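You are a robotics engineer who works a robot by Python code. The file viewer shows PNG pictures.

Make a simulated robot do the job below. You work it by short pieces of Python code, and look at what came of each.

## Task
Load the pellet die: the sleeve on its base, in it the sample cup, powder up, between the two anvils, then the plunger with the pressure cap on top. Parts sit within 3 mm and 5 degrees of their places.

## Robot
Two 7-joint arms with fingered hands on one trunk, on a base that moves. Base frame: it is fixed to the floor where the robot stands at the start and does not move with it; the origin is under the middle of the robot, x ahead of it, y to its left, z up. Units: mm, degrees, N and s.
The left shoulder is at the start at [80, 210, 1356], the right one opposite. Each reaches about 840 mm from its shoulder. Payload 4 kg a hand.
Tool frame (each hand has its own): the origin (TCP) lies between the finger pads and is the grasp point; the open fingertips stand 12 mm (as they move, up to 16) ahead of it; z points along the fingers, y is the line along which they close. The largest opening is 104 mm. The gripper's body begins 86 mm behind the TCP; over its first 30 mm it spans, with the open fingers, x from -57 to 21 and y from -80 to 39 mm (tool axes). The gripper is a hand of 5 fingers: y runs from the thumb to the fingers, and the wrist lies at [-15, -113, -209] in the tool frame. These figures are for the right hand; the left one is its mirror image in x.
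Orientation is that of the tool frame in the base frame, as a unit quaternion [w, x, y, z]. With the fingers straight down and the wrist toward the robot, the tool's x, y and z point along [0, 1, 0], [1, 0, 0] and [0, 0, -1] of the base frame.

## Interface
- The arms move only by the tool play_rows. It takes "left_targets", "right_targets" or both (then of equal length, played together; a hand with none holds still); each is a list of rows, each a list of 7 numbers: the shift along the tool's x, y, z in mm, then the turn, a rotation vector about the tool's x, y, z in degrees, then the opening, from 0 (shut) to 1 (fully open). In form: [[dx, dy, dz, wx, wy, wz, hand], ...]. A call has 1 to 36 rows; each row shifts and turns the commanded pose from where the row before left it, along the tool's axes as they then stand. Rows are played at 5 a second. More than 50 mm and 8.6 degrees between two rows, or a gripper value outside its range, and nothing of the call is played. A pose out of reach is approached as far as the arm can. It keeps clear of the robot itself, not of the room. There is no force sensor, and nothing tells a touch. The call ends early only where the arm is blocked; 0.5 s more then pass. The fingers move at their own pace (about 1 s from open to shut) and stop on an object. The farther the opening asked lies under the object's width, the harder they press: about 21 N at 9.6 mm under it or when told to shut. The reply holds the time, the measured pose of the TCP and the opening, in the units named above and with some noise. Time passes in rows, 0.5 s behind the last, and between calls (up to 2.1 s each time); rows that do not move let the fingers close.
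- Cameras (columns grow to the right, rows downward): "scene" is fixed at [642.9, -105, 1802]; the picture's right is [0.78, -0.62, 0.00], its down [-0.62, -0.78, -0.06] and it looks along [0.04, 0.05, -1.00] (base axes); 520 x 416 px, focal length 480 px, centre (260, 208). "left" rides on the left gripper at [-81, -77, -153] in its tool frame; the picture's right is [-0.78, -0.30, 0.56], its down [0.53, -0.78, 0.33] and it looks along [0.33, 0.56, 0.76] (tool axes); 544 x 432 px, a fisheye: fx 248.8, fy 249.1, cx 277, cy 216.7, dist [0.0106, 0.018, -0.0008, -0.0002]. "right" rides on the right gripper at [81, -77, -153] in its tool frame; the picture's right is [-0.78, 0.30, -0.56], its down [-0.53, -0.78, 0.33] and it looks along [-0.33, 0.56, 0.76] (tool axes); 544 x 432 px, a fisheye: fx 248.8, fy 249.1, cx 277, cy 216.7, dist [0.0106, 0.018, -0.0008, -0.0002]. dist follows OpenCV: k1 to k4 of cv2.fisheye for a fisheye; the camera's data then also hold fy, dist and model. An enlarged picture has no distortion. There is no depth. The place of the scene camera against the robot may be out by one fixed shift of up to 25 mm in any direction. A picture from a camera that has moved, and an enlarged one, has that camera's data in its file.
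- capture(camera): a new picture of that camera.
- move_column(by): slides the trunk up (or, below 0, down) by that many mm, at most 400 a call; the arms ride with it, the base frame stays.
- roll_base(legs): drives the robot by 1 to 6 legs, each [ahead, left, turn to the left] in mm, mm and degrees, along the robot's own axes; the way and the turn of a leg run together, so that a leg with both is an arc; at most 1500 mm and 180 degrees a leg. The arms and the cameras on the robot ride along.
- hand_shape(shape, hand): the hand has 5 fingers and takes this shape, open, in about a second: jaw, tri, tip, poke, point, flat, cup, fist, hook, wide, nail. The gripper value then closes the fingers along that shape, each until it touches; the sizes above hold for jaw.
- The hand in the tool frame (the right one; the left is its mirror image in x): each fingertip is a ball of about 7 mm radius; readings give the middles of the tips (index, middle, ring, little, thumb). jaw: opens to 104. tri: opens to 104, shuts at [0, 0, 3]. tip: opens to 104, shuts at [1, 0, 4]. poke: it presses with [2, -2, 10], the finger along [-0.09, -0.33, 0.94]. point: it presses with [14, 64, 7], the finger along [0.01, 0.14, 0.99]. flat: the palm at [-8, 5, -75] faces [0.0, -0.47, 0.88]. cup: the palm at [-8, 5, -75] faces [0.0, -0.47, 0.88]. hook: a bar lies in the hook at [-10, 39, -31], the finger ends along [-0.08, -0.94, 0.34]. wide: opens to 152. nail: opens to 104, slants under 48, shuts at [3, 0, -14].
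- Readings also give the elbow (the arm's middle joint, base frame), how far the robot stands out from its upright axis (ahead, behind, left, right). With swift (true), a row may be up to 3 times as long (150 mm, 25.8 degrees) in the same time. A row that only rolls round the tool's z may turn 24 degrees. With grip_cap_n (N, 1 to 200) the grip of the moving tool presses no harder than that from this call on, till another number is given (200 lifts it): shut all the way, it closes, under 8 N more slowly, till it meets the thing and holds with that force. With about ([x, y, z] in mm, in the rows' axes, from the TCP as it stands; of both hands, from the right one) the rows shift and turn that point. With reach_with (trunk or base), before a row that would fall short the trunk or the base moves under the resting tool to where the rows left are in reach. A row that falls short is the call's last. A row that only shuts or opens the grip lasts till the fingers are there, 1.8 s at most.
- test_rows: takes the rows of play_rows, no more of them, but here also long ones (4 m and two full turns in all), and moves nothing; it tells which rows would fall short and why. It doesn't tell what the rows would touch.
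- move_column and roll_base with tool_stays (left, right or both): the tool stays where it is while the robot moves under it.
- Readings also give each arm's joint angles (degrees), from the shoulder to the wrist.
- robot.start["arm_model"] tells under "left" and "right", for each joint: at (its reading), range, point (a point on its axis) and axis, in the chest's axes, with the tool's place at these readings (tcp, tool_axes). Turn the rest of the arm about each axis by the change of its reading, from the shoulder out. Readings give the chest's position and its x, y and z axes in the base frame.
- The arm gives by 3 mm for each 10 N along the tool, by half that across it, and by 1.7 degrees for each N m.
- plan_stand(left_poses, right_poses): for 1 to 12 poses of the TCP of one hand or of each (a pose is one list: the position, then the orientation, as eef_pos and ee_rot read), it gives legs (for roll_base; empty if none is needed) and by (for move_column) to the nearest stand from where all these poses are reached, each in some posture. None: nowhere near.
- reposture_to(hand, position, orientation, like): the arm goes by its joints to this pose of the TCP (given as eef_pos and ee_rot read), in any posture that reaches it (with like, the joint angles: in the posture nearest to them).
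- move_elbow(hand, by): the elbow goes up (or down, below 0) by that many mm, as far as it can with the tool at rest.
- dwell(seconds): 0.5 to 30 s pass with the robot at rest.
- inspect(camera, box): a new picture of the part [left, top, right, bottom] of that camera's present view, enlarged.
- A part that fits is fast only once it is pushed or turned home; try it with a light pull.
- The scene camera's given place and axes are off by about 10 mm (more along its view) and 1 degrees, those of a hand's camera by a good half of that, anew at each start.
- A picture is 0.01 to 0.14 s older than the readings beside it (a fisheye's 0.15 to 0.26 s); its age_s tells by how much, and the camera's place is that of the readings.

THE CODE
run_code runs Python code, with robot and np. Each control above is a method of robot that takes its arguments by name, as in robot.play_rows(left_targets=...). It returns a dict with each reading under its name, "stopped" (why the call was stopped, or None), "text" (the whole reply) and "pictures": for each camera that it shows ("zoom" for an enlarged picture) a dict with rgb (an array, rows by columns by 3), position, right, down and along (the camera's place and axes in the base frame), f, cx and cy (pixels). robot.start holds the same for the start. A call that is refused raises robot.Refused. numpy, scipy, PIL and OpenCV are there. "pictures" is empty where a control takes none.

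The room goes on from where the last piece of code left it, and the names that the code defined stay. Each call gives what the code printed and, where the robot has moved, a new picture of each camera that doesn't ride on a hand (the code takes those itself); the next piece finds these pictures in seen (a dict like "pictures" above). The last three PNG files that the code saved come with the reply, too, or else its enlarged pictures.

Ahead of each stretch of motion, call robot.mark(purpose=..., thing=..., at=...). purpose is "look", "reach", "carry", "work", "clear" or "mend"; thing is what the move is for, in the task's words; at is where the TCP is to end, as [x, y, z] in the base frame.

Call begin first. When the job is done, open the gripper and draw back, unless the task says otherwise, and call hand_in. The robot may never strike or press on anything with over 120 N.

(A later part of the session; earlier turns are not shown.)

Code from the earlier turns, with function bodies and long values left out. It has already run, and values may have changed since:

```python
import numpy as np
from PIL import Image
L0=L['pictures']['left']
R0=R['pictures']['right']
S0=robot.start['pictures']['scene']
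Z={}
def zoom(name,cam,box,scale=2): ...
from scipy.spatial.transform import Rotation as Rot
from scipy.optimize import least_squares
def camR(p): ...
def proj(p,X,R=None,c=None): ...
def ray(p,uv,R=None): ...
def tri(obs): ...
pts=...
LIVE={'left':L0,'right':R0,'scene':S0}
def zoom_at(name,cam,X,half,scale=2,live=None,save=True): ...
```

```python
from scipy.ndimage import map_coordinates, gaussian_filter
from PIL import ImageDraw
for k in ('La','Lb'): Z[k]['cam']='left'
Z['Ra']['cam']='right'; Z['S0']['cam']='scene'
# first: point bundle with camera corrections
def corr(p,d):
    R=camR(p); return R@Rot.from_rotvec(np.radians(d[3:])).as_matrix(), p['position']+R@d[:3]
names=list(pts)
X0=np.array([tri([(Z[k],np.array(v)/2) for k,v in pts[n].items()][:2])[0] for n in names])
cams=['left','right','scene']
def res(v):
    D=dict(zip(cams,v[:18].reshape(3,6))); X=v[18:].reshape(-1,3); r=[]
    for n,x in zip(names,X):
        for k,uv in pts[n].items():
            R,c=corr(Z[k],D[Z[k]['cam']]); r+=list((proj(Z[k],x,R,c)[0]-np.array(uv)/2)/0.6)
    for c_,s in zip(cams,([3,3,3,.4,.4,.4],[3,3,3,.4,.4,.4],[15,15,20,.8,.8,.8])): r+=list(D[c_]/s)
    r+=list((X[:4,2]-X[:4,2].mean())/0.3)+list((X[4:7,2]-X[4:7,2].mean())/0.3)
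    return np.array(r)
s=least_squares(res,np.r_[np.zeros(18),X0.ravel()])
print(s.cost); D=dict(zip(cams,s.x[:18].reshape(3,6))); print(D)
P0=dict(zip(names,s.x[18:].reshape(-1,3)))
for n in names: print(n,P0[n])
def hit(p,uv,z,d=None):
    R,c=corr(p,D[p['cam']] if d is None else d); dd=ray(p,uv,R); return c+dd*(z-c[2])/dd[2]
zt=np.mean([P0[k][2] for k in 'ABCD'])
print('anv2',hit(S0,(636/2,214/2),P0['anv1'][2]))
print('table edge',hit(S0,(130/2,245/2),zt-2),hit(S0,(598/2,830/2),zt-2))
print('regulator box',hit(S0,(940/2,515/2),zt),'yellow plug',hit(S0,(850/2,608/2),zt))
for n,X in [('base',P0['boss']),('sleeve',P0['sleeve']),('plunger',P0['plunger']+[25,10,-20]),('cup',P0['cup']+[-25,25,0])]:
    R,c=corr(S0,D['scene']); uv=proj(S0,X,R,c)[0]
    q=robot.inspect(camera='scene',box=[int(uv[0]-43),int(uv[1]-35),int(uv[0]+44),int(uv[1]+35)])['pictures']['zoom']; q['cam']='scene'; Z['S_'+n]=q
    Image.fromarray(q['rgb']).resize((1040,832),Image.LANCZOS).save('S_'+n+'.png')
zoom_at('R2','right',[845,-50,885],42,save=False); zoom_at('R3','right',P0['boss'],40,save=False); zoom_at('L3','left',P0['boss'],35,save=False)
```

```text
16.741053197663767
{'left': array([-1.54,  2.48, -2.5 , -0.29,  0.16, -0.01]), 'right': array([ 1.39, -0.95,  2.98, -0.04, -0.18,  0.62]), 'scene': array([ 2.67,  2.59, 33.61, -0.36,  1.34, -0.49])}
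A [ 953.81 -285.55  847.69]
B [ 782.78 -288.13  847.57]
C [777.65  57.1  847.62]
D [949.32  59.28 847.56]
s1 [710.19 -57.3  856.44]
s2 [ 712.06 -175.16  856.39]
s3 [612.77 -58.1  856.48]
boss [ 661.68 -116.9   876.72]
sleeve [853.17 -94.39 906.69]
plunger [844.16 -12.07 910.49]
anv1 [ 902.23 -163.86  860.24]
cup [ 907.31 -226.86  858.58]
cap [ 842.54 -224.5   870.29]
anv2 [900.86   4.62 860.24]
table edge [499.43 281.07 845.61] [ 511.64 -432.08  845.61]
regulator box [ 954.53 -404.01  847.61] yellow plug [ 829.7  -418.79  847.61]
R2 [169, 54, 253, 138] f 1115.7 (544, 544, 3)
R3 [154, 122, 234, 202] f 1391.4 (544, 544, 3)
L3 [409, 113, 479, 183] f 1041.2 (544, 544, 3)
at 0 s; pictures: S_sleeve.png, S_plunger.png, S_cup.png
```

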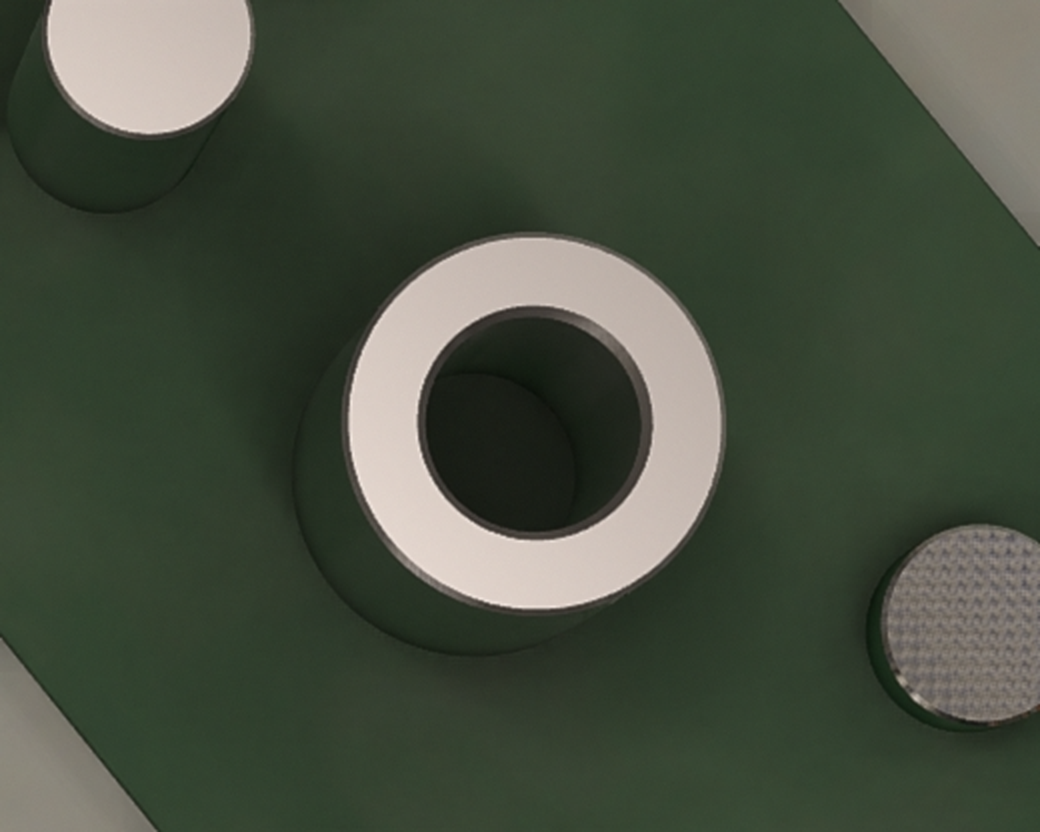

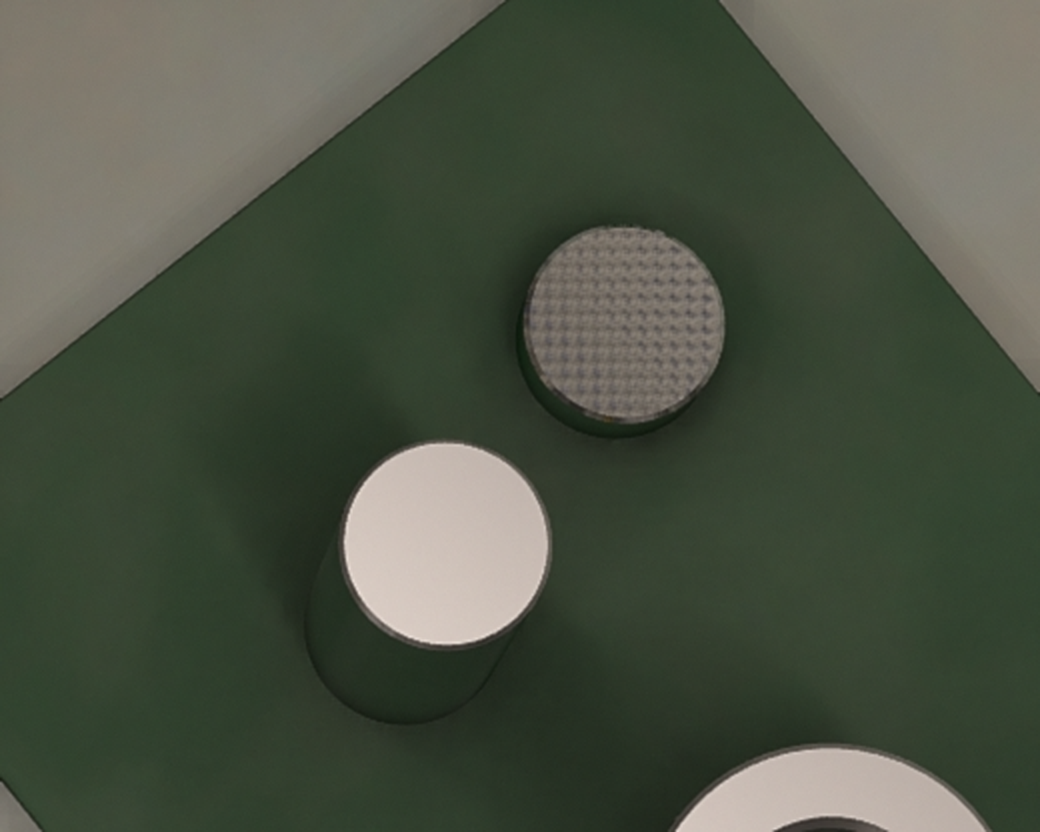

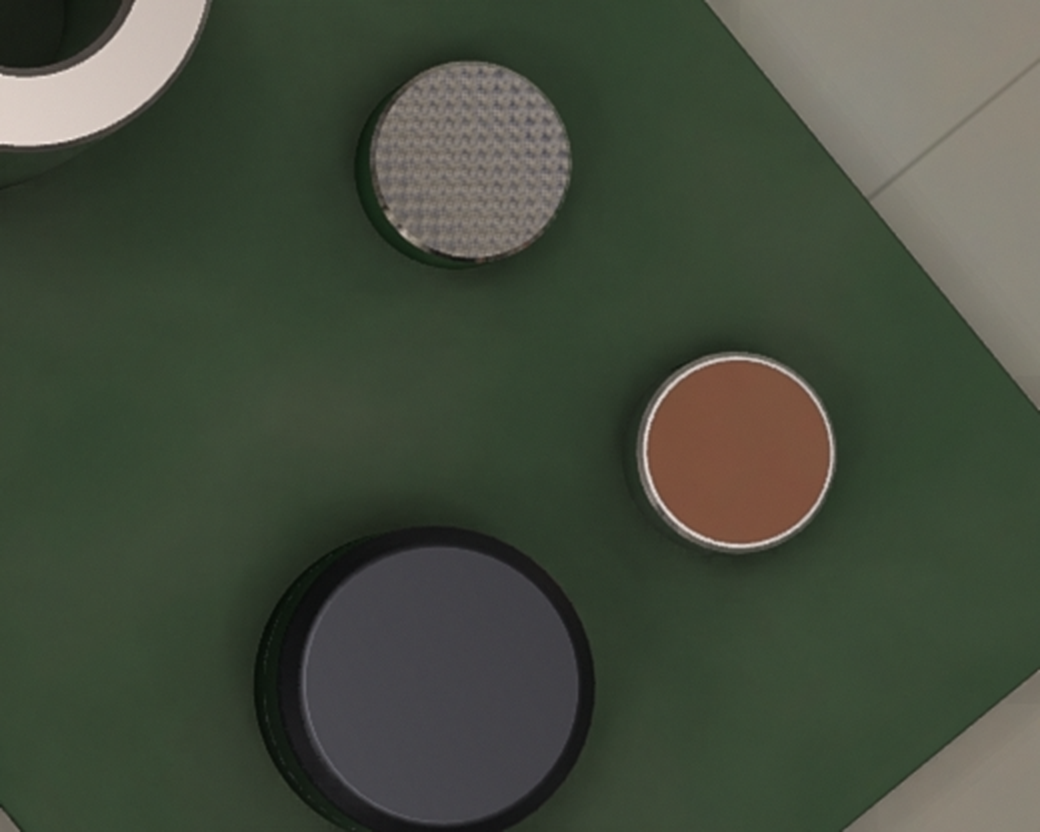

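```python
from scipy.sparse import lil_matrix
# ---- model: dict name -> value ; priors
M={}; PR={}
def setp(k,v,sig=None,mean=None):
    M[k]=float(v)
    if sig is not None: PR[k]=(float(v if mean is None else mean),sig)
for c_,sg in zip(cams,([3,3,3,.4,.4,.4],[3,3,3,.4,.4,.4],[15,15,25,.8,.8,.8])):
    for i in range(6): setp(f'{c_}{i}',D[c_][i],sg[i],0)
P0['anv2']=np.array([900.86,4.62,860.24])
for n in ['boss','sleeve','plunger','anv1','anv2','cup','cap']:
    setp(n+'.x',P0[n][0]); setp(n+'.y',P0[n][1])
setp('mat.z',847.6); setp('boss.z',877); setp('disc.z',869)
for n,h,r,c in [('sleeve',59.5,29.2,0.8),('plunger',63,16,0.7),('anv',12.5,16,0.8),('cup',11,16,0.8),('cap',23,25,3)]:
    setp(n+'.h',h); setp(n+'.r',r); setp(n+'.c',c,0.5)
setp('boss.r',16); setp('boss.c',0.8,0.5); setp('disc.r',40); setp('disc.c',0.5,0.5); setp('bore.r',16.5); setp('bore.c',1.5,0.5); setp('powder.r',14.7); setp('powder.h',0.0,0.5)
for k in 'ABCD': setp(k+'.x',P0[k][0],5); setp(k+'.y',P0[k][1],5)
for k in ('s1','s2','s3'): setp(k+'.x',P0[k][0],5); setp(k+'.y',P0[k][1],5)
def kind(n): return 'anv' if n.startswith('anv') else n.split('@')[0]
def geom(m,n):
    """centre x,y, top z, r, chamfer"""
    if n=='boss': return m['boss.x'],m['boss.y'],m['boss.z'],m['boss.r'],m['boss.c']
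    if n=='disc': return m['boss.x'],m['boss.y'],m['disc.z'],m['disc.r'],m['disc.c']
    if n=='bore': return m['sleeve.x'],m['sleeve.y'],m['mat.z']+m['sleeve.h'],m['bore.r'],-m['bore.c']
    if n=='powder': return m['cup.x'],m['cup.y'],m['mat.z']+m['cup.h']+m['powder.h'],m['powder.r'],0
    if n=='sleeve@die': return m[n+'.x'],m[n+'.y'],m['disc.z']+m['sleeve.h'],m['sleeve.r'],m['sleeve.c']
    if n=='bore@die': return m['sleeve@die.x'],m['sleeve@die.y'],m['disc.z']+m['sleeve.h'],m['bore.r'],-m['bore.c']
    k=kind(n); return m[n+'.x'],m[n+'.y'],m['mat.z']+m[k+'.h'],m[k+'.r'],m[k+'.c']
def campose(m,p):
    d=np.array([m[f"{p['cam']}{i}"] for i in range(6)]); R,c=corr(p,d)
    st=p.get('st')
    if st is not None and f'{st}.0' in m:
        e=np.array([m[f'{st}.{i}'] for i in range(6)]); Q=Rot.from_rotvec(np.radians(e[3:])).as_matrix(); o=p['tcp']
        R=Q@R; c=Q@(c-o)+o+e[:3]
    return R,c
def curve(m,n,mode,ph,R,c,p):
    """image points and outward normals"""
    if n=='mat':
        a,b=mode; A=np.array([m[a+'.x'],m[a+'.y'],m['mat.z']]); B=np.array([m[b+'.x'],m[b+'.y'],m['mat.z']])
        u=proj(p,A+ph[:,None]*(B-A),R,c); t=proj(p,A+(ph[:,None]+1e-3)*(B-A),R,c)-u
        nn=np.c_[t[:,1],-t[:,0]]; nn/=np.linalg.norm(nn,axis=1)[:,None]; return u,nn
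    x,y,z,r,ch=geom(m,n)
    def cir(r,z,ph): return proj(p,np.c_[x+r*np.cos(ph),y+r*np.sin(ph),np.full(len(ph),z)],R,c)
    T=cir(r-ch,z,ph); t=cir(r-ch,z,ph+1e-3)-T; nn=np.c_[-t[:,1],t[:,0]]; nn/=np.linalg.norm(nn,axis=1)[:,None]
    if mode=='T': return T,nn
    C=cir(r,z-abs(ch),ph)
    if mode=='C': return C,nn
    if mode=='H': return np.where((((C-T)*nn).sum(1)>0)[:,None],C,T),nn
def lum(p):
    if 'lum' not in p:
        a=p['rgb'].astype(float); p['lum']=gaussian_filter(a@np.array([.5,.2,.3]),0.7); p['chr']=gaussian_filter(a[...,0]-a[...,2],0.7)
    return p['lum']
def find(p,u,nn,w,pol,chan='lum',thr=4):
    lum(p); g=p[chan]; s=np.arange(-w-1,w+1.01,0.25)
    P=u[:,None,:]+s[None,:,None]*nn[:,None,:]
    H,W=g.shape; ins=((P[...,0]>2)&(P[...,0]<W-2)&(P[...,1]>2)&(P[...,1]<H-2)).all(1)
    v=map_coordinates(g,[P[...,1]-.5,P[...,0]-.5],order=1,mode='nearest')
    d=(v[:,8:]-v[:,:-8])/2; ss=s[4:-4]
    d=np.abs(d) if pol==0 else d*pol
    d=gaussian_filter(d,(0,1.5)); i=d.argmax(1); ok=ins&(i>0)&(i<len(ss)-1)&(d.max(1)>thr)
    i=np.clip(i,1,len(ss)-2); k=np.arange(len(u)); a,b,c=d[k,i-1],d[k,i],d[k,i+1]
    off=ss[i]+0.25*np.clip(0.5*(a-c)/np.minimum(a-2*b+c,-1e-9),-1,1)
    return u+off[:,None]*nn,ok
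FE=[]  # (view, name, mode, polarity, options)
def extract(m,fe,w):
    out=[]
    for v,n,mode,pol,o in fe:
        p=Z[v]; R,c=campose(m,p)
        if n=='mat': ph=np.linspace(*o.get('span',(0.03,0.97)),o.get('n',120))
        else:
            x,y,*_=geom(m,n); a0=np.arctan2(c[1]-y,c[0]-x)  # 0 = toward camera
            arcs=o.get('arc',[(0,360)]); ph=np.concatenate([a0+np.radians(np.arange(a,b,o.get('step',5))) for a,b in arcs])
        u,nn=curve(m,n,mode,ph,R,c,p); e,ok=find(p,u,nn,w*o.get('w',1),pol,o.get('chan','lum'),o.get('thr',3))
        if ok.sum()>=5: out.append((v,n,mode,ph[ok],e[ok]))
    return out
def resid(m,E,split=False):
    r=[]; cache={}
    for v,n,mode,ph,e in E:
        p=Z[v]
        if v not in cache: cache[v]=campose(m,p)
        u,nn=curve(m,n,mode,ph,*cache[v],p); r.append(((e-u)*nn).sum(1))
    return r if split else np.concatenate(r)
def solve(fe,free,ws=(8,4,2.5),sig=1.0,extra=None,verbose=True):
    for w in ws:
        E=extract(M,fe,w)
        def f(v):
            m=dict(M); m.update(zip(free,v)); r=resid(m,E)
            r=np.sign(r)*np.sqrt(2*0.4**2*(np.sqrt(1+(r/0.4)**2)-1))/sig
            pr=[(m[k]-PR[k][0])/PR[k][1] for k in free if k in PR]
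            return np.r_[r,pr,extra(m) if extra else []]
        s=least_squares(f,[M[k] for k in free],x_scale='jac',max_nfev=15,diff_step=None); M.update(zip(free,s.x))
    J=s.jac; sd=np.sqrt(np.diag(np.linalg.pinv(J.T@J)))
    if verbose:
        for (v,n,mode,ph,e),r in zip(E,resid(M,E,True)): print(f'{v}:{n}:{mode} n={len(r)} mean={r.mean():.2f} mad={np.median(abs(r)):.2f}',end=' | ')
        print()
    return E,dict(zip(free,sd))
def overlay(v,E,name=None,scale=2):
    p=Z[v]; im=Image.fromarray(p['rgb']); im=im.resize((im.width*scale,im.height*scale),Image.LANCZOS); d=ImageDraw.Draw(im); R,c=campose(M,p)
    for vv,n,mode,ph,e in E:
        if vv!=v: continue
        u,_=curve(M,n,mode,ph,R,c,p)
        for a in u*scale: d.ellipse([a[0]-1.5,a[1]-1.5,a[0]+.5,a[1]+.5],fill=(255,0,0))
        for a in e*scale: d.point([a[0]-.5,a[1]-.5],fill=(0,255,255))
    im.save((name or 'ov_'+v)+'.png')
FE=[('S_sleeve','sleeve','T',-1,{}),('S_sleeve','bore','T',1,{}),('S_sleeve','bore','C',1,{'arc':[(130,230)],'w':0.4,'thr':2}),('S_plunger','plunger','T',-1,{}),('S_plunger','anv2','H',-1,{}),
('S_cup','anv1','H',-1,{}),('S_cup','powder','T',-1,{'chan':'chr'}),('S_cup','cap','T',-1,{'thr':2}),('S_base','disc','T',-1,{}),('S_base','boss','T',-1,{}),
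('L1','anv1','H',-1,{}),('L1','powder','T',-1,{'chan':'chr'}),('L1','cup','C',-1,{'arc':[(-50,50)],'w':.6}),('L2','sleeve','H',-1,{}),('L2','bore','T',1,{'arc':[(-70,70)]}),('L2','plunger','H',-1,{}),('L2','anv2','H',-1,{}),('L2','anv1','H',-1,{}),
('L3','disc','H',-1,{}),('L3','boss','C',-1,{'arc':[(-70,70)]}),('L3','boss','T',0,{'arc':[(110,250)]}),
('R1','anv1','H',-1,{}),('R1','powder','T',-1,{'chan':'chr'}),('R1','cup','C',-1,{'arc':[(-50,50)],'w':.6}),('R2','sleeve','H',-1,{}),('R2','bore','T',1,{'arc':[(-70,70)]}),('R2','plunger','H',-1,{}),
('R3','disc','H',-1,{}),('R3','boss','C',-1,{'arc':[(-70,70)]}),('R3','boss','T',0,{'arc':[(110,250)]})]
for v in ('La','Ra','S_cup','S_plunger','S_sleeve'):
    for e_ in ('AD','BA','CB','DC'): FE.append((v,'mat',e_,0,{'n':60}))
FE=[f for f in FE if not (f[1]=='mat' and (f[0],f[2]) in [('La','CB'),('La','DC'),('Ra','CB'),('S_cup','CB'),('S_plunger','CB'),('S_sleeve','CB')])]
free=[k for k in M if not k.startswith(('s1','s2','s3')) and k not in('cap.h','cap.c')]
import time; t=time.time()
E,sd=solve(FE,free,ws=(8,5,3,2.5)); print(time.time()-t)
print({k:(round(M[k],2),round(sd[k],2)) for k in free})
overlay('L2',E); overlay('R3',E); overlay('R1',E)
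```

```text
S_sleeve:sleeve:T n=72 mean=0.07 mad=0.09 | S_sleeve:bore:T n=72 mean=0.08 mad=0.07 | S_sleeve:bore:C n=20 mean=0.00 mad=0.05 | S_plunger:plunger:T n=72 mean=0.01 mad=0.07 | S_plunger:anv2:H n=62 mean=0.08 mad=0.61 | S_cup:anv1:H n=65 mean=0.18 mad=0.33 | S_cup:powder:T n=72 mean=-0.28 mad=0.27 | S_cup:cap:T n=67 mean=0.01 mad=0.13 | S_base:disc:T n=72 mean=0.00 mad=0.15 | S_base:boss:T n=72 mean=-0.03 mad=0.27 | L1:anv1:H n=69 mean=0.19 mad=0.51 | L1:powder:T n=72 mean=0.16 mad=0.16 | L1:cup:C n=20 mean=-0.04 mad=0.03 | L2:sleeve:H n=64 mean=-0.19 mad=0.18 | L2:bore:T n=28 mean=-0.15 mad=0.18 | L2:plunger:H n=70 mean=-0.48 mad=1.09 | L2:anv2:H n=56 mean=0.07 mad=0.45 | L2:anv1:H n=71 mean=0.11 mad=0.43 | L3:disc:H n=72 mean=-0.32 mad=0.34 | L3:boss:C n=26 mean=-0.13 mad=0.35 | L3:boss:T n=28 mean=0.00 mad=0.15 | R1:anv1:H n=67 mean=-0.20 mad=0.57 | R1:powder:T n=72 mean=0.20 mad=0.20 | R1:cup:C n=20 mean=0.04 mad=0.06 | R2:sleeve:H n=48 mean=-0.62 mad=0.51 | R2:bore:T n=28 mean=-0.29 mad=0.23 | R2:plunger:H n=72 mean=0.39 mad=0.49 | R3:disc:H n=72 mean=0.30 mad=0.34 | R3:boss:C n=25 mean=0.14 mad=0.12 | R3:boss:T n=28 mean=0.07 mad=0.15 | La:mat:AD n=60 mean=-0.00 mad=0.07 | La:mat:BA n=60 mean=-0.07 mad=0.06 | Ra:mat:AD n=54 mean=0.05 mad=0.09 | Ra:mat:BA n=60 mean=0.11 mad=0.10 | Ra:mat:DC n=60 mean=0.01 mad=0.03 | S_cup:mat:AD n=15 mean=-0.03 mad=0.03 | S_cup:mat:BA n=14 mean=-0.03 mad=0.06 | S_plunger:mat:AD n=14 mean=-0.04 mad=0.04 | S_plunger:mat:DC n=37 mean=-0.01 mad=0.03 | S_sleeve:mat:AD n=8 mean=0.06 mad=0.06 | 
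33.809812784194946
{'left0': (np.float64(-1.74), np.float64(2.02)), 'left1': (np.float64(1.45), np.float64(2.07)), 'left2': (np.float64(-3.56), np.float64(2.07)), 'left3': (np.float64(-0.3), np.float64(0.14)), 'left4': (np.float64(0.1), np.float64(0.09)), 'left5': (np.float64(0.13), np.float64(0.17)), 'right0': (np.float64(0.47), np.float64(1.95)), 'right1': (np.float64(-0.22), np.float64(2.16)), 'right2': (np.float64(4.0), np.float64(2.06)), 'right3': (np.float64(0.11), np.float64(0.14)), 'right4': (np.float64(-0.17), np.float64(0.1)), 'right5': (np.float64(0.7), np.float64(0.17)), 'scene0': (np.float64(9.85), np.float64(3.21)), 'scene1': (np.float64(-4.99), np.float64(2.79)), 'scene2': (np.float64(33.66), np.float64(3.49)), 'scene3': (np.float64(-0.77), np.float64(0.15)), 'scene4': (np.float64(0.87), np.float64(0.18)), 'scene5': (np.float64(-0.4), np.float64(0.21)), 'boss.x': (np.float64(662.05), np.float64(2.01)), 'boss.y': (np.float64(-116.56), np.float64(1.67)), 'sleeve.x': (np.float64(854.95), np.float64(2.63)), 'sleeve.y': (np.float64(-94.5), np.float64(1.88)), 'plunger.x': (np.float64(844.82), np.float64(2.58)), 'plunger.y': (np.float64(-11.74), np.float64(1.9)), 'anv1.x': (np.float64(901.98), np.float64(2.87)), 'anv1.y': (np.float64(-163.35), np.float64(2.05)), 'anv2.x': (np.float64(900.96), np.float64(2.83)), 'anv2.y': (np.float64(4.15), np.float64(2.03)), 'cup.x': (np.float64(906.72), np.float64(2.94)), 'cup.y': (np.float64(-226.54), np.float64(2.2)), 'cap.x': (np.float64(843.11), np.float64(2.67)), 'cap.y': (np.float64(-224.46), np.float64(2.09)), 'mat.z': (np.float64(849.32), np.float64(3.79)), 'boss.z': (np.float64(877.57), np.float64(3.52)), 'disc.z': (np.float64(869.71), np.float64(3.56)), 'sleeve.h': (np.float64(57.44), np.float64(0.5)), 'sleeve.r': (np.float64(29.37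), np.float64(0.19)), 'sleeve.c': (np.float64(0.89), np.float64(0.06)), 'plunger.h': (np.float64(61.44), np.float64(0.53)), 'plunger.r': (np.float64(15.88), np.float64(0.12)), 'plunger.c': (np.float64(0.35), np.float64(0.08)), 'anv.h': (np.float64(12.92), np.float64(0.44)), 'anv.r': (np.float64(15.76), np.float64(0.1)), 'anv.c': (np.float64(0.46), np.float64(0.42)), 'cup.h': (np.float64(11.01), np.float64(0.47)), 'cup.r': (np.float64(16.17), np.float64(0.47)), 'cup.c': (np.float64(0.9), np.float64(0.42)), 'cap.r': (np.float64(24.94), np.float64(0.14)), 'boss.r': (np.float64(14.9), np.float64(0.1)), 'boss.c': (np.float64(0.43), np.float64(0.08)), 'disc.r': (np.float64(40.37), np.float64(0.25)), 'disc.c': (np.float64(0.33), np.float64(0.07)), 'bore.r': (np.float64(16.44), np.float64(0.12)), 'bore.c': (np.float64(1.51), np.float64(0.07)), 'powder.r': (np.float64(14.71), np.float64(0.09)), 'powder.h': (np.float64(0.1), np.float64(0.42)), 'A.x': (np.float64(952.97), np.float64(3.21)), 'A.y': (np.float64(-285.24), np.float64(2.47)), 'B.x': (np.float64(782.77), np.float64(5.0)), 'B.y': (np.float64(-287.68), np.float64(2.24)), 'C.x': (np.float64(777.64), np.float64(5.0)), 'C.y': (np.float64(57.84), np.float64(1.95)), 'D.x': (np.float64(949.18), np.float64(3.09)), 'D.y': (np.float64(59.74), np.float64(2.24))}
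at 0 s; pictures: ov_L2.png, ov_R3.png, ov_R1.png
```

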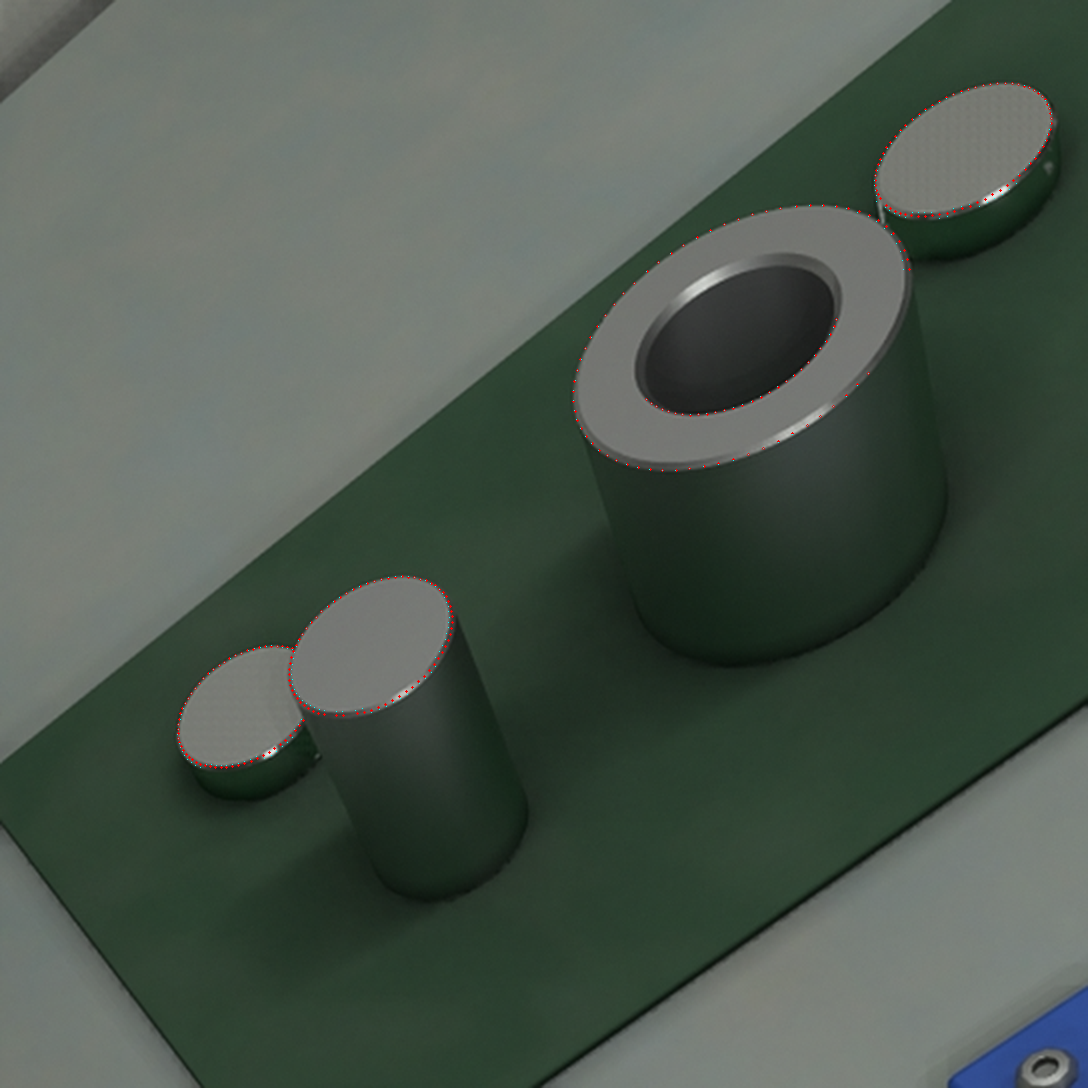

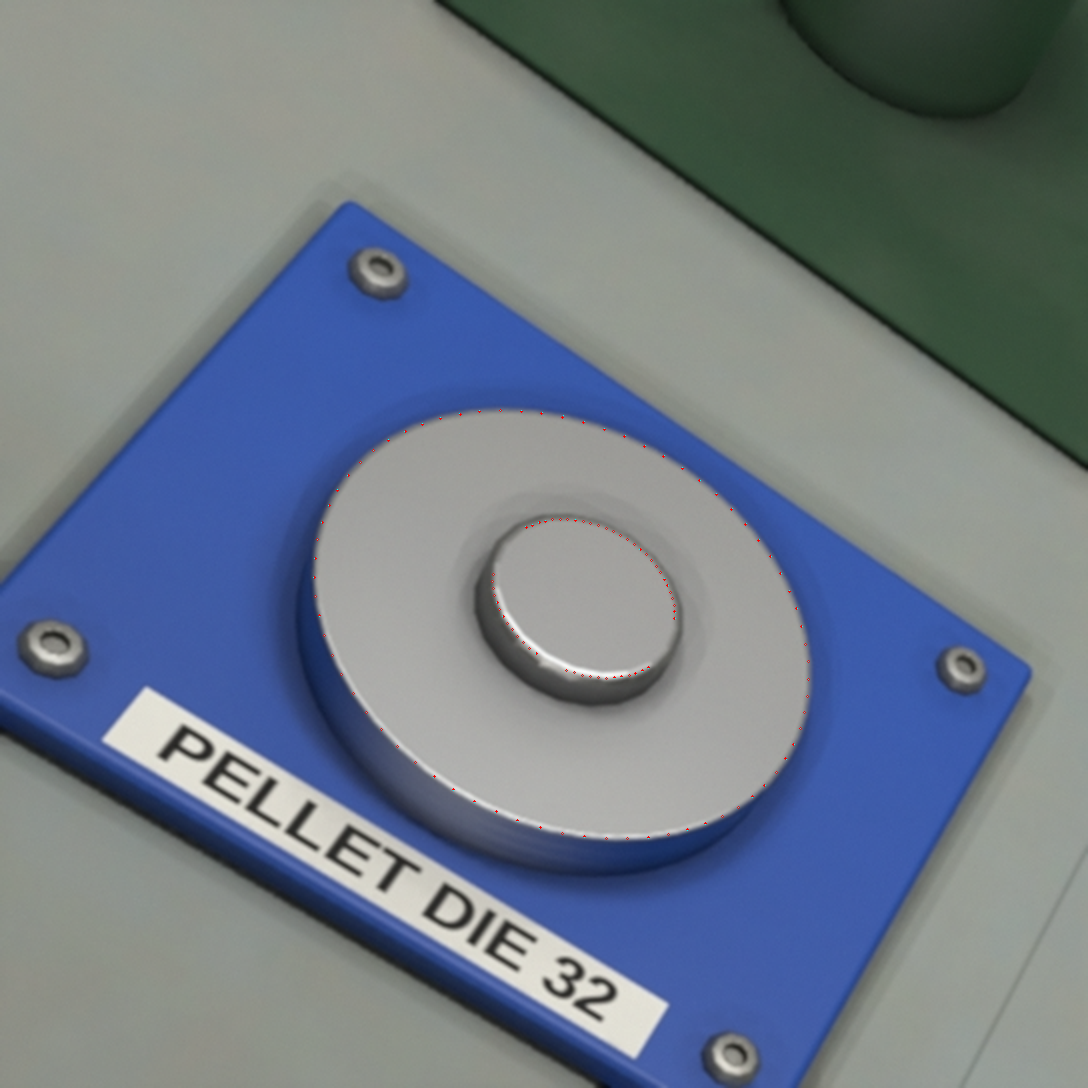

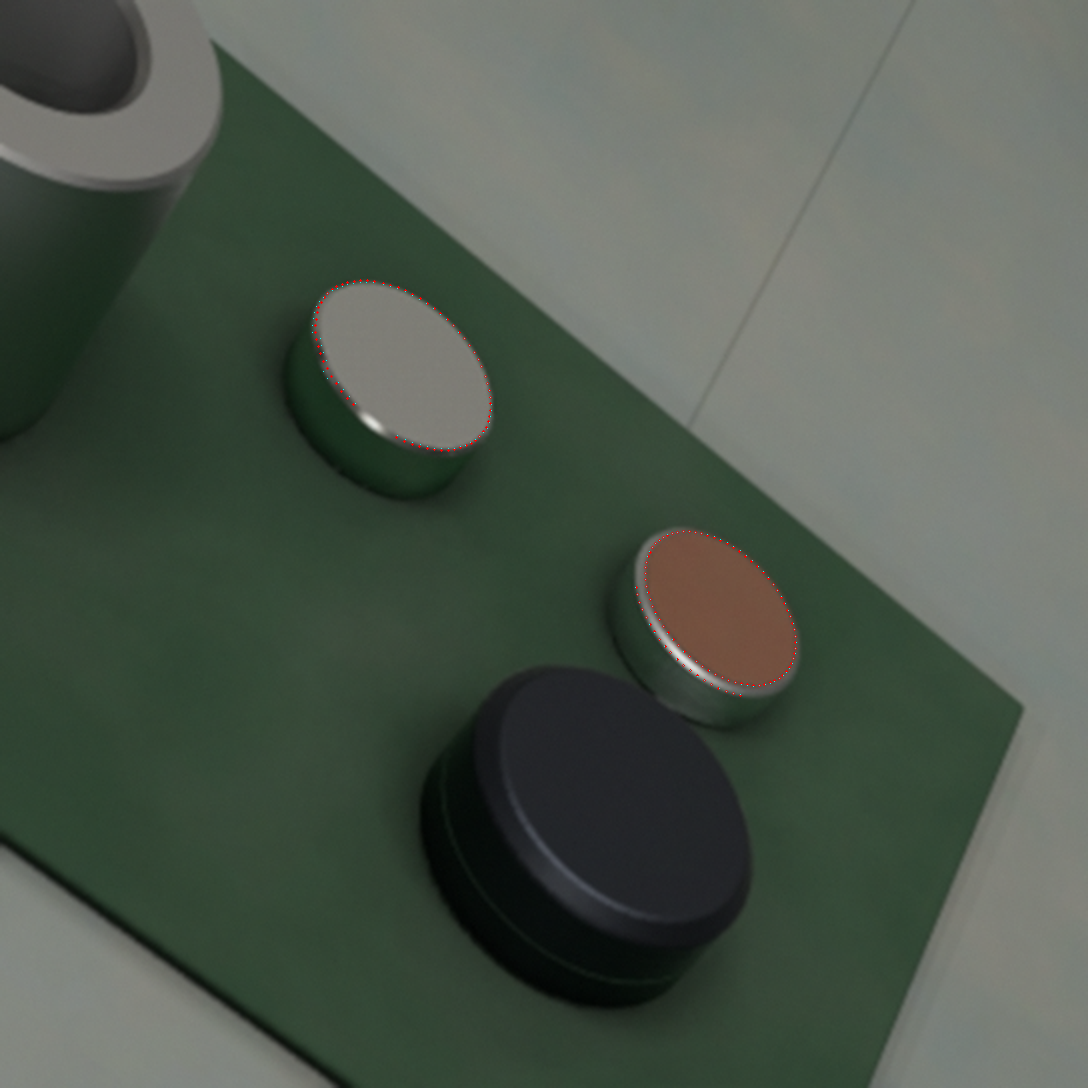

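```python
def Rdown(yaw):  # fingers down, y_tool pointing along heading yaw
    return Rot.from_euler('z',yaw,degrees=True).as_matrix()@np.array([[0,1,0],[1,0,0],[0,0,-1.]])
def q_of(R): x,y,z,w=Rot.from_matrix(R).as_quat(); return [w,x,y,z]
def R_of(q): return Rot.from_quat([q[1],q[2],q[3],q[0]]).as_matrix()
def pose(X,yaw): return [float(a) for a in list(X)+q_of(Rdown(yaw))]
poses=[pose([855,-94,895],20),pose([662,-117,915],20),pose([662,-117,1030],20),pose([902,-163,862],20),pose([907,-227,862],40),pose([901,4,862],60),pose([845,-12,900],20),pose([843,-224,868],20)]
r=robot.plan_stand(right_poses=poses); print(r['text'])
AM=robot.start['arm_model']
def fk(hand,q,chest,CR=np.eye(3)):
    a=AM[hand]; Rm=np.eye(3); t=np.zeros(3); P=[]
    for i in range(7):
        pt=np.array(a['point'][i]); ax=np.array(a['axis'][i]); ax=ax/np.linalg.norm(ax); P.append(Rm@pt+t)
        Ri=Rot.from_rotvec(ax*np.radians(q[i]-a['at'][i])).as_matrix()
        t=Rm@(pt-Ri@pt)+t; Rm=Rm@Ri
    return CR@(Rm@np.array(a['tcp'])+t)+chest, CR@Rm@np.array(a['tool_axes']).T, [CR@p_+chest for p_ in P]
def ik(hand,X,R,chest,q0=None):
    a=AM[hand]; rg=np.array(a['range']); q0=np.clip(a['at'] if q0 is None else q0,rg[:,0]+.1,rg[:,1]-.1)
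    def f(q):
        x,Rm,_=fk(hand,q,chest); return np.r_[x-X,np.degrees(Rot.from_matrix(Rm@R.T).as_rotvec())*3,0.01*(q-q0)]
    s=least_squares(f,q0,bounds=(rg[:,0],rg[:,1])); return s.x,np.linalg.norm(s.fun[:6])
for ch in ([180,0,1355],[180,60,1300],[200,0,1280],[160,60,1250]):
    print(ch)
    for p_ in poses:
        q,e=ik('right',np.array(p_[:3]),R_of(p_[3:]),np.array(ch,float)); print('  ',np.round(p_[:3]),np.round(q),round(e,1), np.round(fk('right',q,np.array(ch,float))[2][3]))
```

```text
legs: [[300.0, 0.0, 0.0]]
by: -200.0
[180, 0, 1355]
   [855. -94. 895.] [ -3.  46. -12.  35.  17. -44. -14.] 0.0 [ 459. -202. 1133.]
   [ 662. -117.  915.] [  9.   7. -18.  93.   9. -63. -12.] 0.0 [ 272. -218. 1055.]
   [ 662. -117. 1030.] [  8.  17. -18. 106.  11. -85.  -6.] 0.0 [ 324. -226. 1063.]
   [ 902. -163.  862.] [  0.  61.   2.   2.  23. -28. -39.] 11.0 [ 509. -210. 1191.]
   [ 907. -227.  862.] [  9.  61.  11.   2.  31. -37. -76.] 34.0 [ 508. -244. 1194.]
   [901.   4. 862.] [-12.  61.  12.   2.  31. -33. -76.] 52.6 [ 505. -152. 1195.]
   [845. -12. 900.] [-12.  48. -14.  33.  11. -43.  -0.] 0.0 [ 464. -170. 1141.]
   [ 843. -224.  868.] [ 10.  44.  -6.  34.  27. -45. -38.] 0.0 [ 446. -245. 1125.]
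[180, 60, 1300]
   [855. -94. 895.] [  4.  45. -11.  47.  19. -56. -20.] 0.0 [ 455. -168. 1075.]
   [ 662. -117.  915.] [ 16.  10. -13. 101.  16. -76. -21.] 0.0 [ 286. -162. 1001.]
   [ 662. -117. 1030.] [ 15.  24. -13. 110.  18. -98. -13.] 0.0 [ 357. -180. 1018.]
   [ 902. -163.  862.] [  7.  62.  -0.  11.  25. -41. -41.] 0.0 [ 510. -181. 1142.]
   [ 907. -227.  862.] [ 15.  67.  10.   2.  29. -46. -76.] 25.6 [ 517. -215. 1164.]
   [901.   4. 862.] [ -6.  67.  10.   2.  30. -45. -76.] 30.1 [ 523. -120. 1164.]
   [845. -12. 900.] [ -4.  45. -14.  49.  14. -56.  -7.] 0.0 [ 455. -141. 1074.]
   [ 843. -224.  868.] [ 17.  46.  -5.  41.  27. -56. -41.] 0.0 [ 449. -209. 1077.]
[200, 0, 1280]
   [855. -94. 895.] [ -1.  43. -14.  56.  15. -61.  -9.] 0.0 [ 466. -212. 1047.]
   [ 662. -117.  915.] [  9.   8. -19. 107.   9. -78.  -9.] 0.0 [ 301. -220.  981.]
   [ 662. -117. 1030.] [   7.   25.  -18.  115.   13. -102.   -2.] 0.0 [ 387. -229. 1001.]
   [ 902. -163.  862.] [  3.  52.  -8.  33.  21. -50. -25.] 0.0 [ 500. -225. 1080.]
   [ 907. -227.  862.] [ 10.  68.   8.   2.  29. -51. -69.] 0.4 [ 545. -255. 1152.]
   [901.   4. 862.] [-11.  69.   8.   2.  29. -46. -68.] 18.0 [ 543. -154. 1153.]
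   [845. -12. 900.] [ -9.  45. -16.  53.  10. -60.   3.] 0.0 [ 472. -183. 1054.]
   [ 843. -224.  868.] [ 13.  39.  -9.  56.  23. -61. -29.] 0.0 [ 445. -251. 1035.]
[160, 60, 1250]
   [855. -94. 895.] [  4.  51. -10.  46.  19. -62. -19.] 0.0 [ 459. -167. 1048.]
   [ 662. -117.  915.] [ 15.  18. -14. 102.  17. -84. -17.] 0.0 [ 309. -173.  959.]
   [ 662. -117. 1030.] [  13.   35.  -11.  107.   20. -105.  -10.] 0.0 [ 388. -188.  993.]
   [ 902. -163.  862.] [  7.  68.  -0.   9.  23. -45. -38.] 0.0 [ 506. -182. 1120.]
   [ 907. -227.  862.] [ 14.  71.   9.   2.  28. -50. -72.] 26.4 [ 507. -216. 1137.]
   [901.   4. 862.] [ -5.  71.   9.   2.  28. -48. -72.] 31.3 [ 514. -121. 1137.]
   [845. -12. 900.] [ -4.  51. -13.  48.  14. -61.  -7.] 0.0 [ 458. -138. 1048.]
   [ 843. -224.  868.] [ 16.  51.  -5.  41.  26. -61. -38.] 0.0 [ 449. -212. 1047.]
at 0 s; pictures: scene
```

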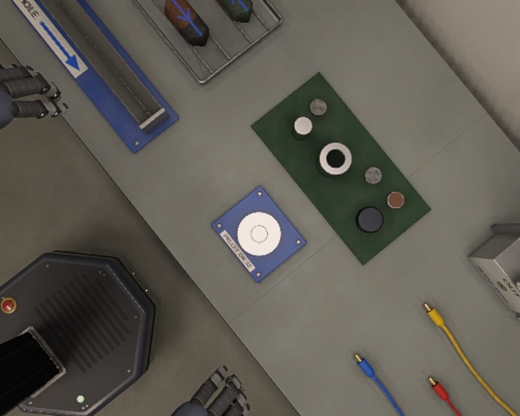

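```python
zoom('Lleg','left',[410,170,540,380]); zoom('Rleg','right',[30,200,240,400])
for uv in [(110,500),(205,505),(310,600),(290,742)]:
    print(uv,[np.round(hit(S0,np.array(uv)/2,z)) for z in (150,300)])
```

```text
Lleg 0.90 times; it has an f, cx and cy of its own (544, 544, 3) {'position': array([ 422.5,   81.1, 1340.1]), 'right': array([-0.3 , -0.78, -0.56]), 'down': array([-0.78,  0.53, -0.33]), 'along': array([ 0.55,  0.33, -0.76]), 'f': 222.7, 'cx': 66.2, 'cy': 66.2, 'age_s': 0.221}
Rleg 0.97 times; it has an f, cx and cy of its own (544, 544, 3) {'position': array([ 368.4, -145.3, 1286.3]), 'right': array([ 0.3 , -0.78,  0.56]), 'down': array([-0.78, -0.54, -0.33]), 'along': array([ 0.56, -0.34, -0.76]), 'f': 242.5, 'cx': 519.9, 'cy': 23.7, 'age_s': 0.229}
(110, 500) [array([107., 250., 150.]), array([157., 217., 300.])]
(205, 505) [array([226., 147., 150.]), array([265., 123., 300.])]
(310, 600) [array([268., -86., 150.]), array([303., -88., 300.])]
(290, 742) [array([ 101., -250.,  150.]), array([ 152., -236.,  300.])]
at 0 s; pictures: Lleg.png, Rleg.png
```

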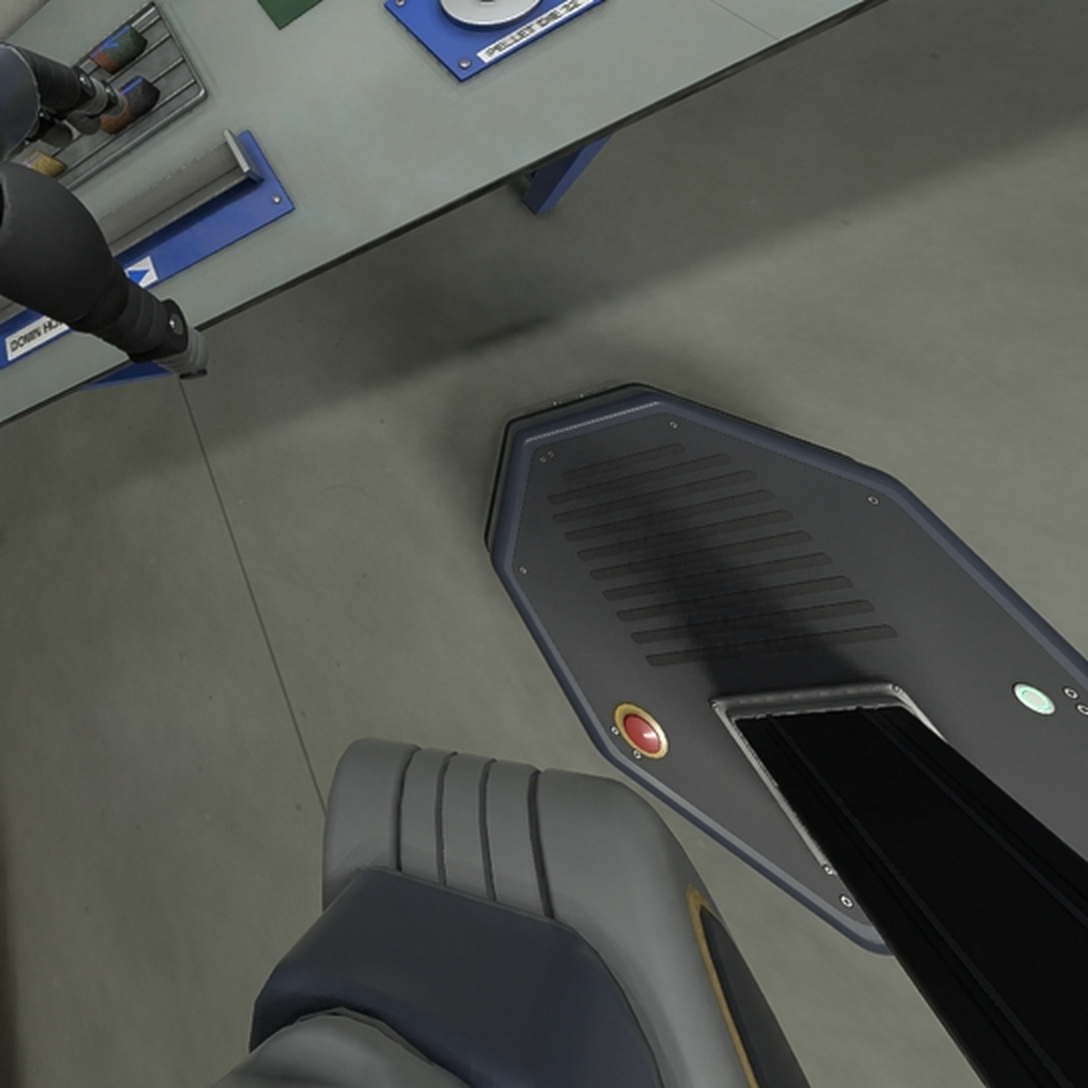

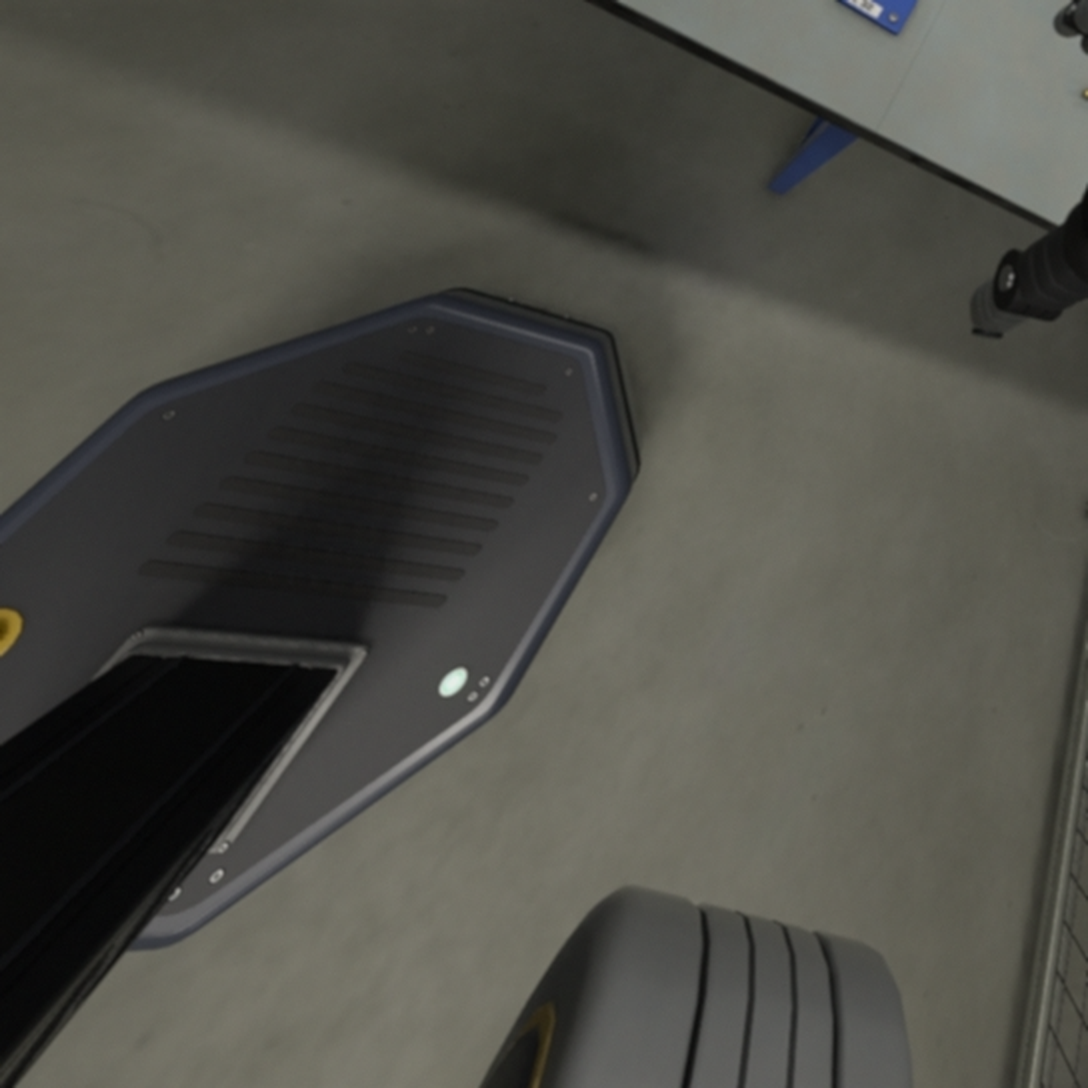

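```python
print(tri([(Z['Lleg'],np.array([538,213])/2),(Z['Rleg'],np.array([778,192])/2)]))
poses=[pose([855,-94,895],20),pose([662,-117,915],20),pose([662,-117,1000],20),pose([662,-117,1060],20),pose([902,-163,862],20),pose([907,-227,862],40),pose([907,-227,862],-30),pose([901,4,862],65),pose([901,4,862],-35),pose([845,-12,900],20),pose([843,-224,868],20)]
for ch in ([280,20,1355],[280,20,1300],[260,30,1290],[300,20,1330]):
    print(ch)
    for p_ in poses:
        q,e=ik('right',np.array(p_[:3]),R_of(p_[3:]),np.array(ch,float)); print('  ',np.round(p_[:3]),np.round(q),round(e,1), np.round(fk('right',q,np.array(ch,float))[2][3]))
```

```text
(array([ 588.73, -246.95, -243.53]), [5.2, 5.2])
[280, 20, 1355]
   [855. -94. 895.] [  5.  24. -17.  69.  14. -56. -11.] 0.0 [ 460. -205. 1073.]
   [ 662. -117.  915.] [  9. -14. -12. 111.   9. -62. -21.] 0.0 [ 265. -178. 1069.]
   [ 662. -117. 1000.] [ 10.  -7. -15. 123.   8. -80. -15.] 0.0 [ 300. -184. 1060.]
   [ 662. -117. 1060.] [ 11.   3. -17. 129.   9. -95. -10.] 0.0 [ 351. -194. 1055.]
   [ 902. -163.  862.] [  9.  33. -12.  50.  23. -48. -27.] 0.0 [ 501. -217. 1093.]
   [ 907. -227.  862.] [ 15.  43.  -1.  32.  36. -58. -69.] 0.0 [ 543. -239. 1124.]
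   [ 907. -227.  862.] [  7.  33. -15.  50. -17. -53.  45.] 0.0 [ 503. -212. 1094.]
   [901.   4. 862.] [-10.  54.   3.  15.  36. -53. -76.] 0.0 [ 583. -149. 1162.]
   [901.   4. 862.] [-24.  50. -26.  22. -19. -62.  85.] 0.0 [ 562. -109. 1151.]
   [845. -12. 900.] [ -4.  26. -21.  68.   6. -55.   5.] 0.0 [ 471. -188. 1077.]
   [ 843. -224.  868.] [ 19.  22. -10.  66.  25. -56. -37.] 0.0 [ 446. -224. 1070.]
[280, 20, 1300]
   [855. -94. 895.] [  6.  26. -17.  77.  13. -65.  -9.] 0.0 [ 470. -206. 1023.]
   [ 662. -117.  915.] [ 10. -11. -14. 119.   8. -73. -17.] 0.0 [ 283. -181. 1009.]
   [ 662. -117. 1000.] [ 11.   2. -17. 129.   9. -94. -11.] 0.0 [ 346. -193. 1000.]
   [ 662. -117. 1060.] [  10.   16.  -17.  132.   13. -110.   -4.] 0.0 [ 419. -207. 1007.]
   [ 902. -163.  862.] [ 10.  33. -12.  60.  20. -58. -23.] 0.0 [ 502. -220. 1039.]
   [ 907. -227.  862.] [ 16.  42.  -4.  45.  34. -67. -61.] 0.0 [ 537. -243. 1066.]
   [ 907. -227.  862.] [  7.  33. -15.  60. -15. -63.  41.] 0.0 [ 504. -214. 1039.]
   [901.   4. 862.] [ -8.  50.  -4.  32.  37. -63. -65.] 0.0 [ 572. -161. 1092.]
   [901.   4. 862.] [-21.  48. -23.  37. -19. -73.  78.] 0.0 [ 557. -120. 1087.]
   [845. -12. 900.] [ -4.  28. -21.  76.   7. -65.   5.] 0.0 [ 482. -188. 1027.]
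   [ 843. -224.  868.] [ 19.  23. -10.  75.  23. -66. -33.] 0.0 [ 451. -226. 1017.]
[260, 30, 1290]
   [855. -94. 895.] [  6.  30. -16.  73.  15. -66. -11.] 0.0 [ 469. -198. 1021.]
   [ 662. -117.  915.] [ 12.  -5. -14. 117.  10. -77. -18.] 0.0 [ 290. -174.  993.]
   [ 662. -117. 1000.] [ 13.   7. -16. 126.  12. -97. -11.] 0.0 [ 355. -189.  990.]
   [ 662. -117. 1060.] [  11.   21.  -15.  128.   16. -112.   -5.] 0.0 [ 424. -203. 1003.]
   [ 902. -163.  862.] [ 10.  38. -11.  55.  21. -58. -25.] 0.0 [ 501. -212. 1041.]
   [ 907. -227.  862.] [ 16.  48.  -2.  37.  34. -66. -63.] 0.0 [ 538. -237. 1075.]
   [ 907. -227.  862.] [  8.  38. -14.  55. -14. -62.  39.] 0.0 [ 503. -207. 1041.]
   [901.   4. 862.] [ -8.  55.  -1.  24.  36. -62. -68.] 0.0 [ 571. -148. 1104.]
   [901.   4. 862.] [-20.  52. -23.  33. -18. -71.  76.] 0.0 [ 550. -110. 1090.]
   [845. -12. 900.] [ -3.  31. -19.  73.   9. -66.   3.] 0.0 [ 478. -178. 1025.]
   [ 843. -224.  868.] [ 19.  28.  -9.  70.  24. -66. -34.] 0.0 [ 452. -223. 1016.]
[300, 20, 1330]
   [855. -94. 895.] [  6.  21. -18.  78.  12. -61. -10.] 0.0 [ 465. -206. 1043.]
   [ 662. -117.  915.] [  9. -17. -11. 118.   9. -65. -20.] 0.0 [ 269. -177. 1050.]
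   [ 662. -117. 1000.] [ 10.  -8. -15. 129.   7. -86. -14.] 0.0 [ 315. -184. 1036.]
   [ 662. -117. 1060.] [  11.    4.  -17.  135.    9. -102.   -8.] 0.0 [ 381. -196. 1030.]
   [ 902. -163.  862.] [ 11.  28. -13.  61.  21. -54. -25.] 0.0 [ 500. -218. 1058.]
   [ 907. -227.  862.] [ 17.  38.  -4.  46.  35. -64. -63.] 0.0 [ 538. -240. 1082.]
   [ 907. -227.  862.] [  8.  29. -15.  61. -17. -59.  42.] 0.0 [ 502. -212. 1058.]
   [901.   4. 862.] [ -8.  45.  -6.  35.  38. -61. -66.] 0.0 [ 574. -165. 1105.]
   [901.   4. 862.] [-22.  44. -24.  38. -20. -71.  81.] 0.0 [ 562. -125. 1103.]
   [845. -12. 900.] [ -3.  23. -22.  77.   5. -61.   6.] 0.0 [ 478. -192. 1047.]
   [ 843. -224.  868.] [ 20.  19.  -9.  75.  24. -62. -36.] 0.0 [ 449. -220. 1040.]
at 0 s; pictures: none, as the robot has not moved
```

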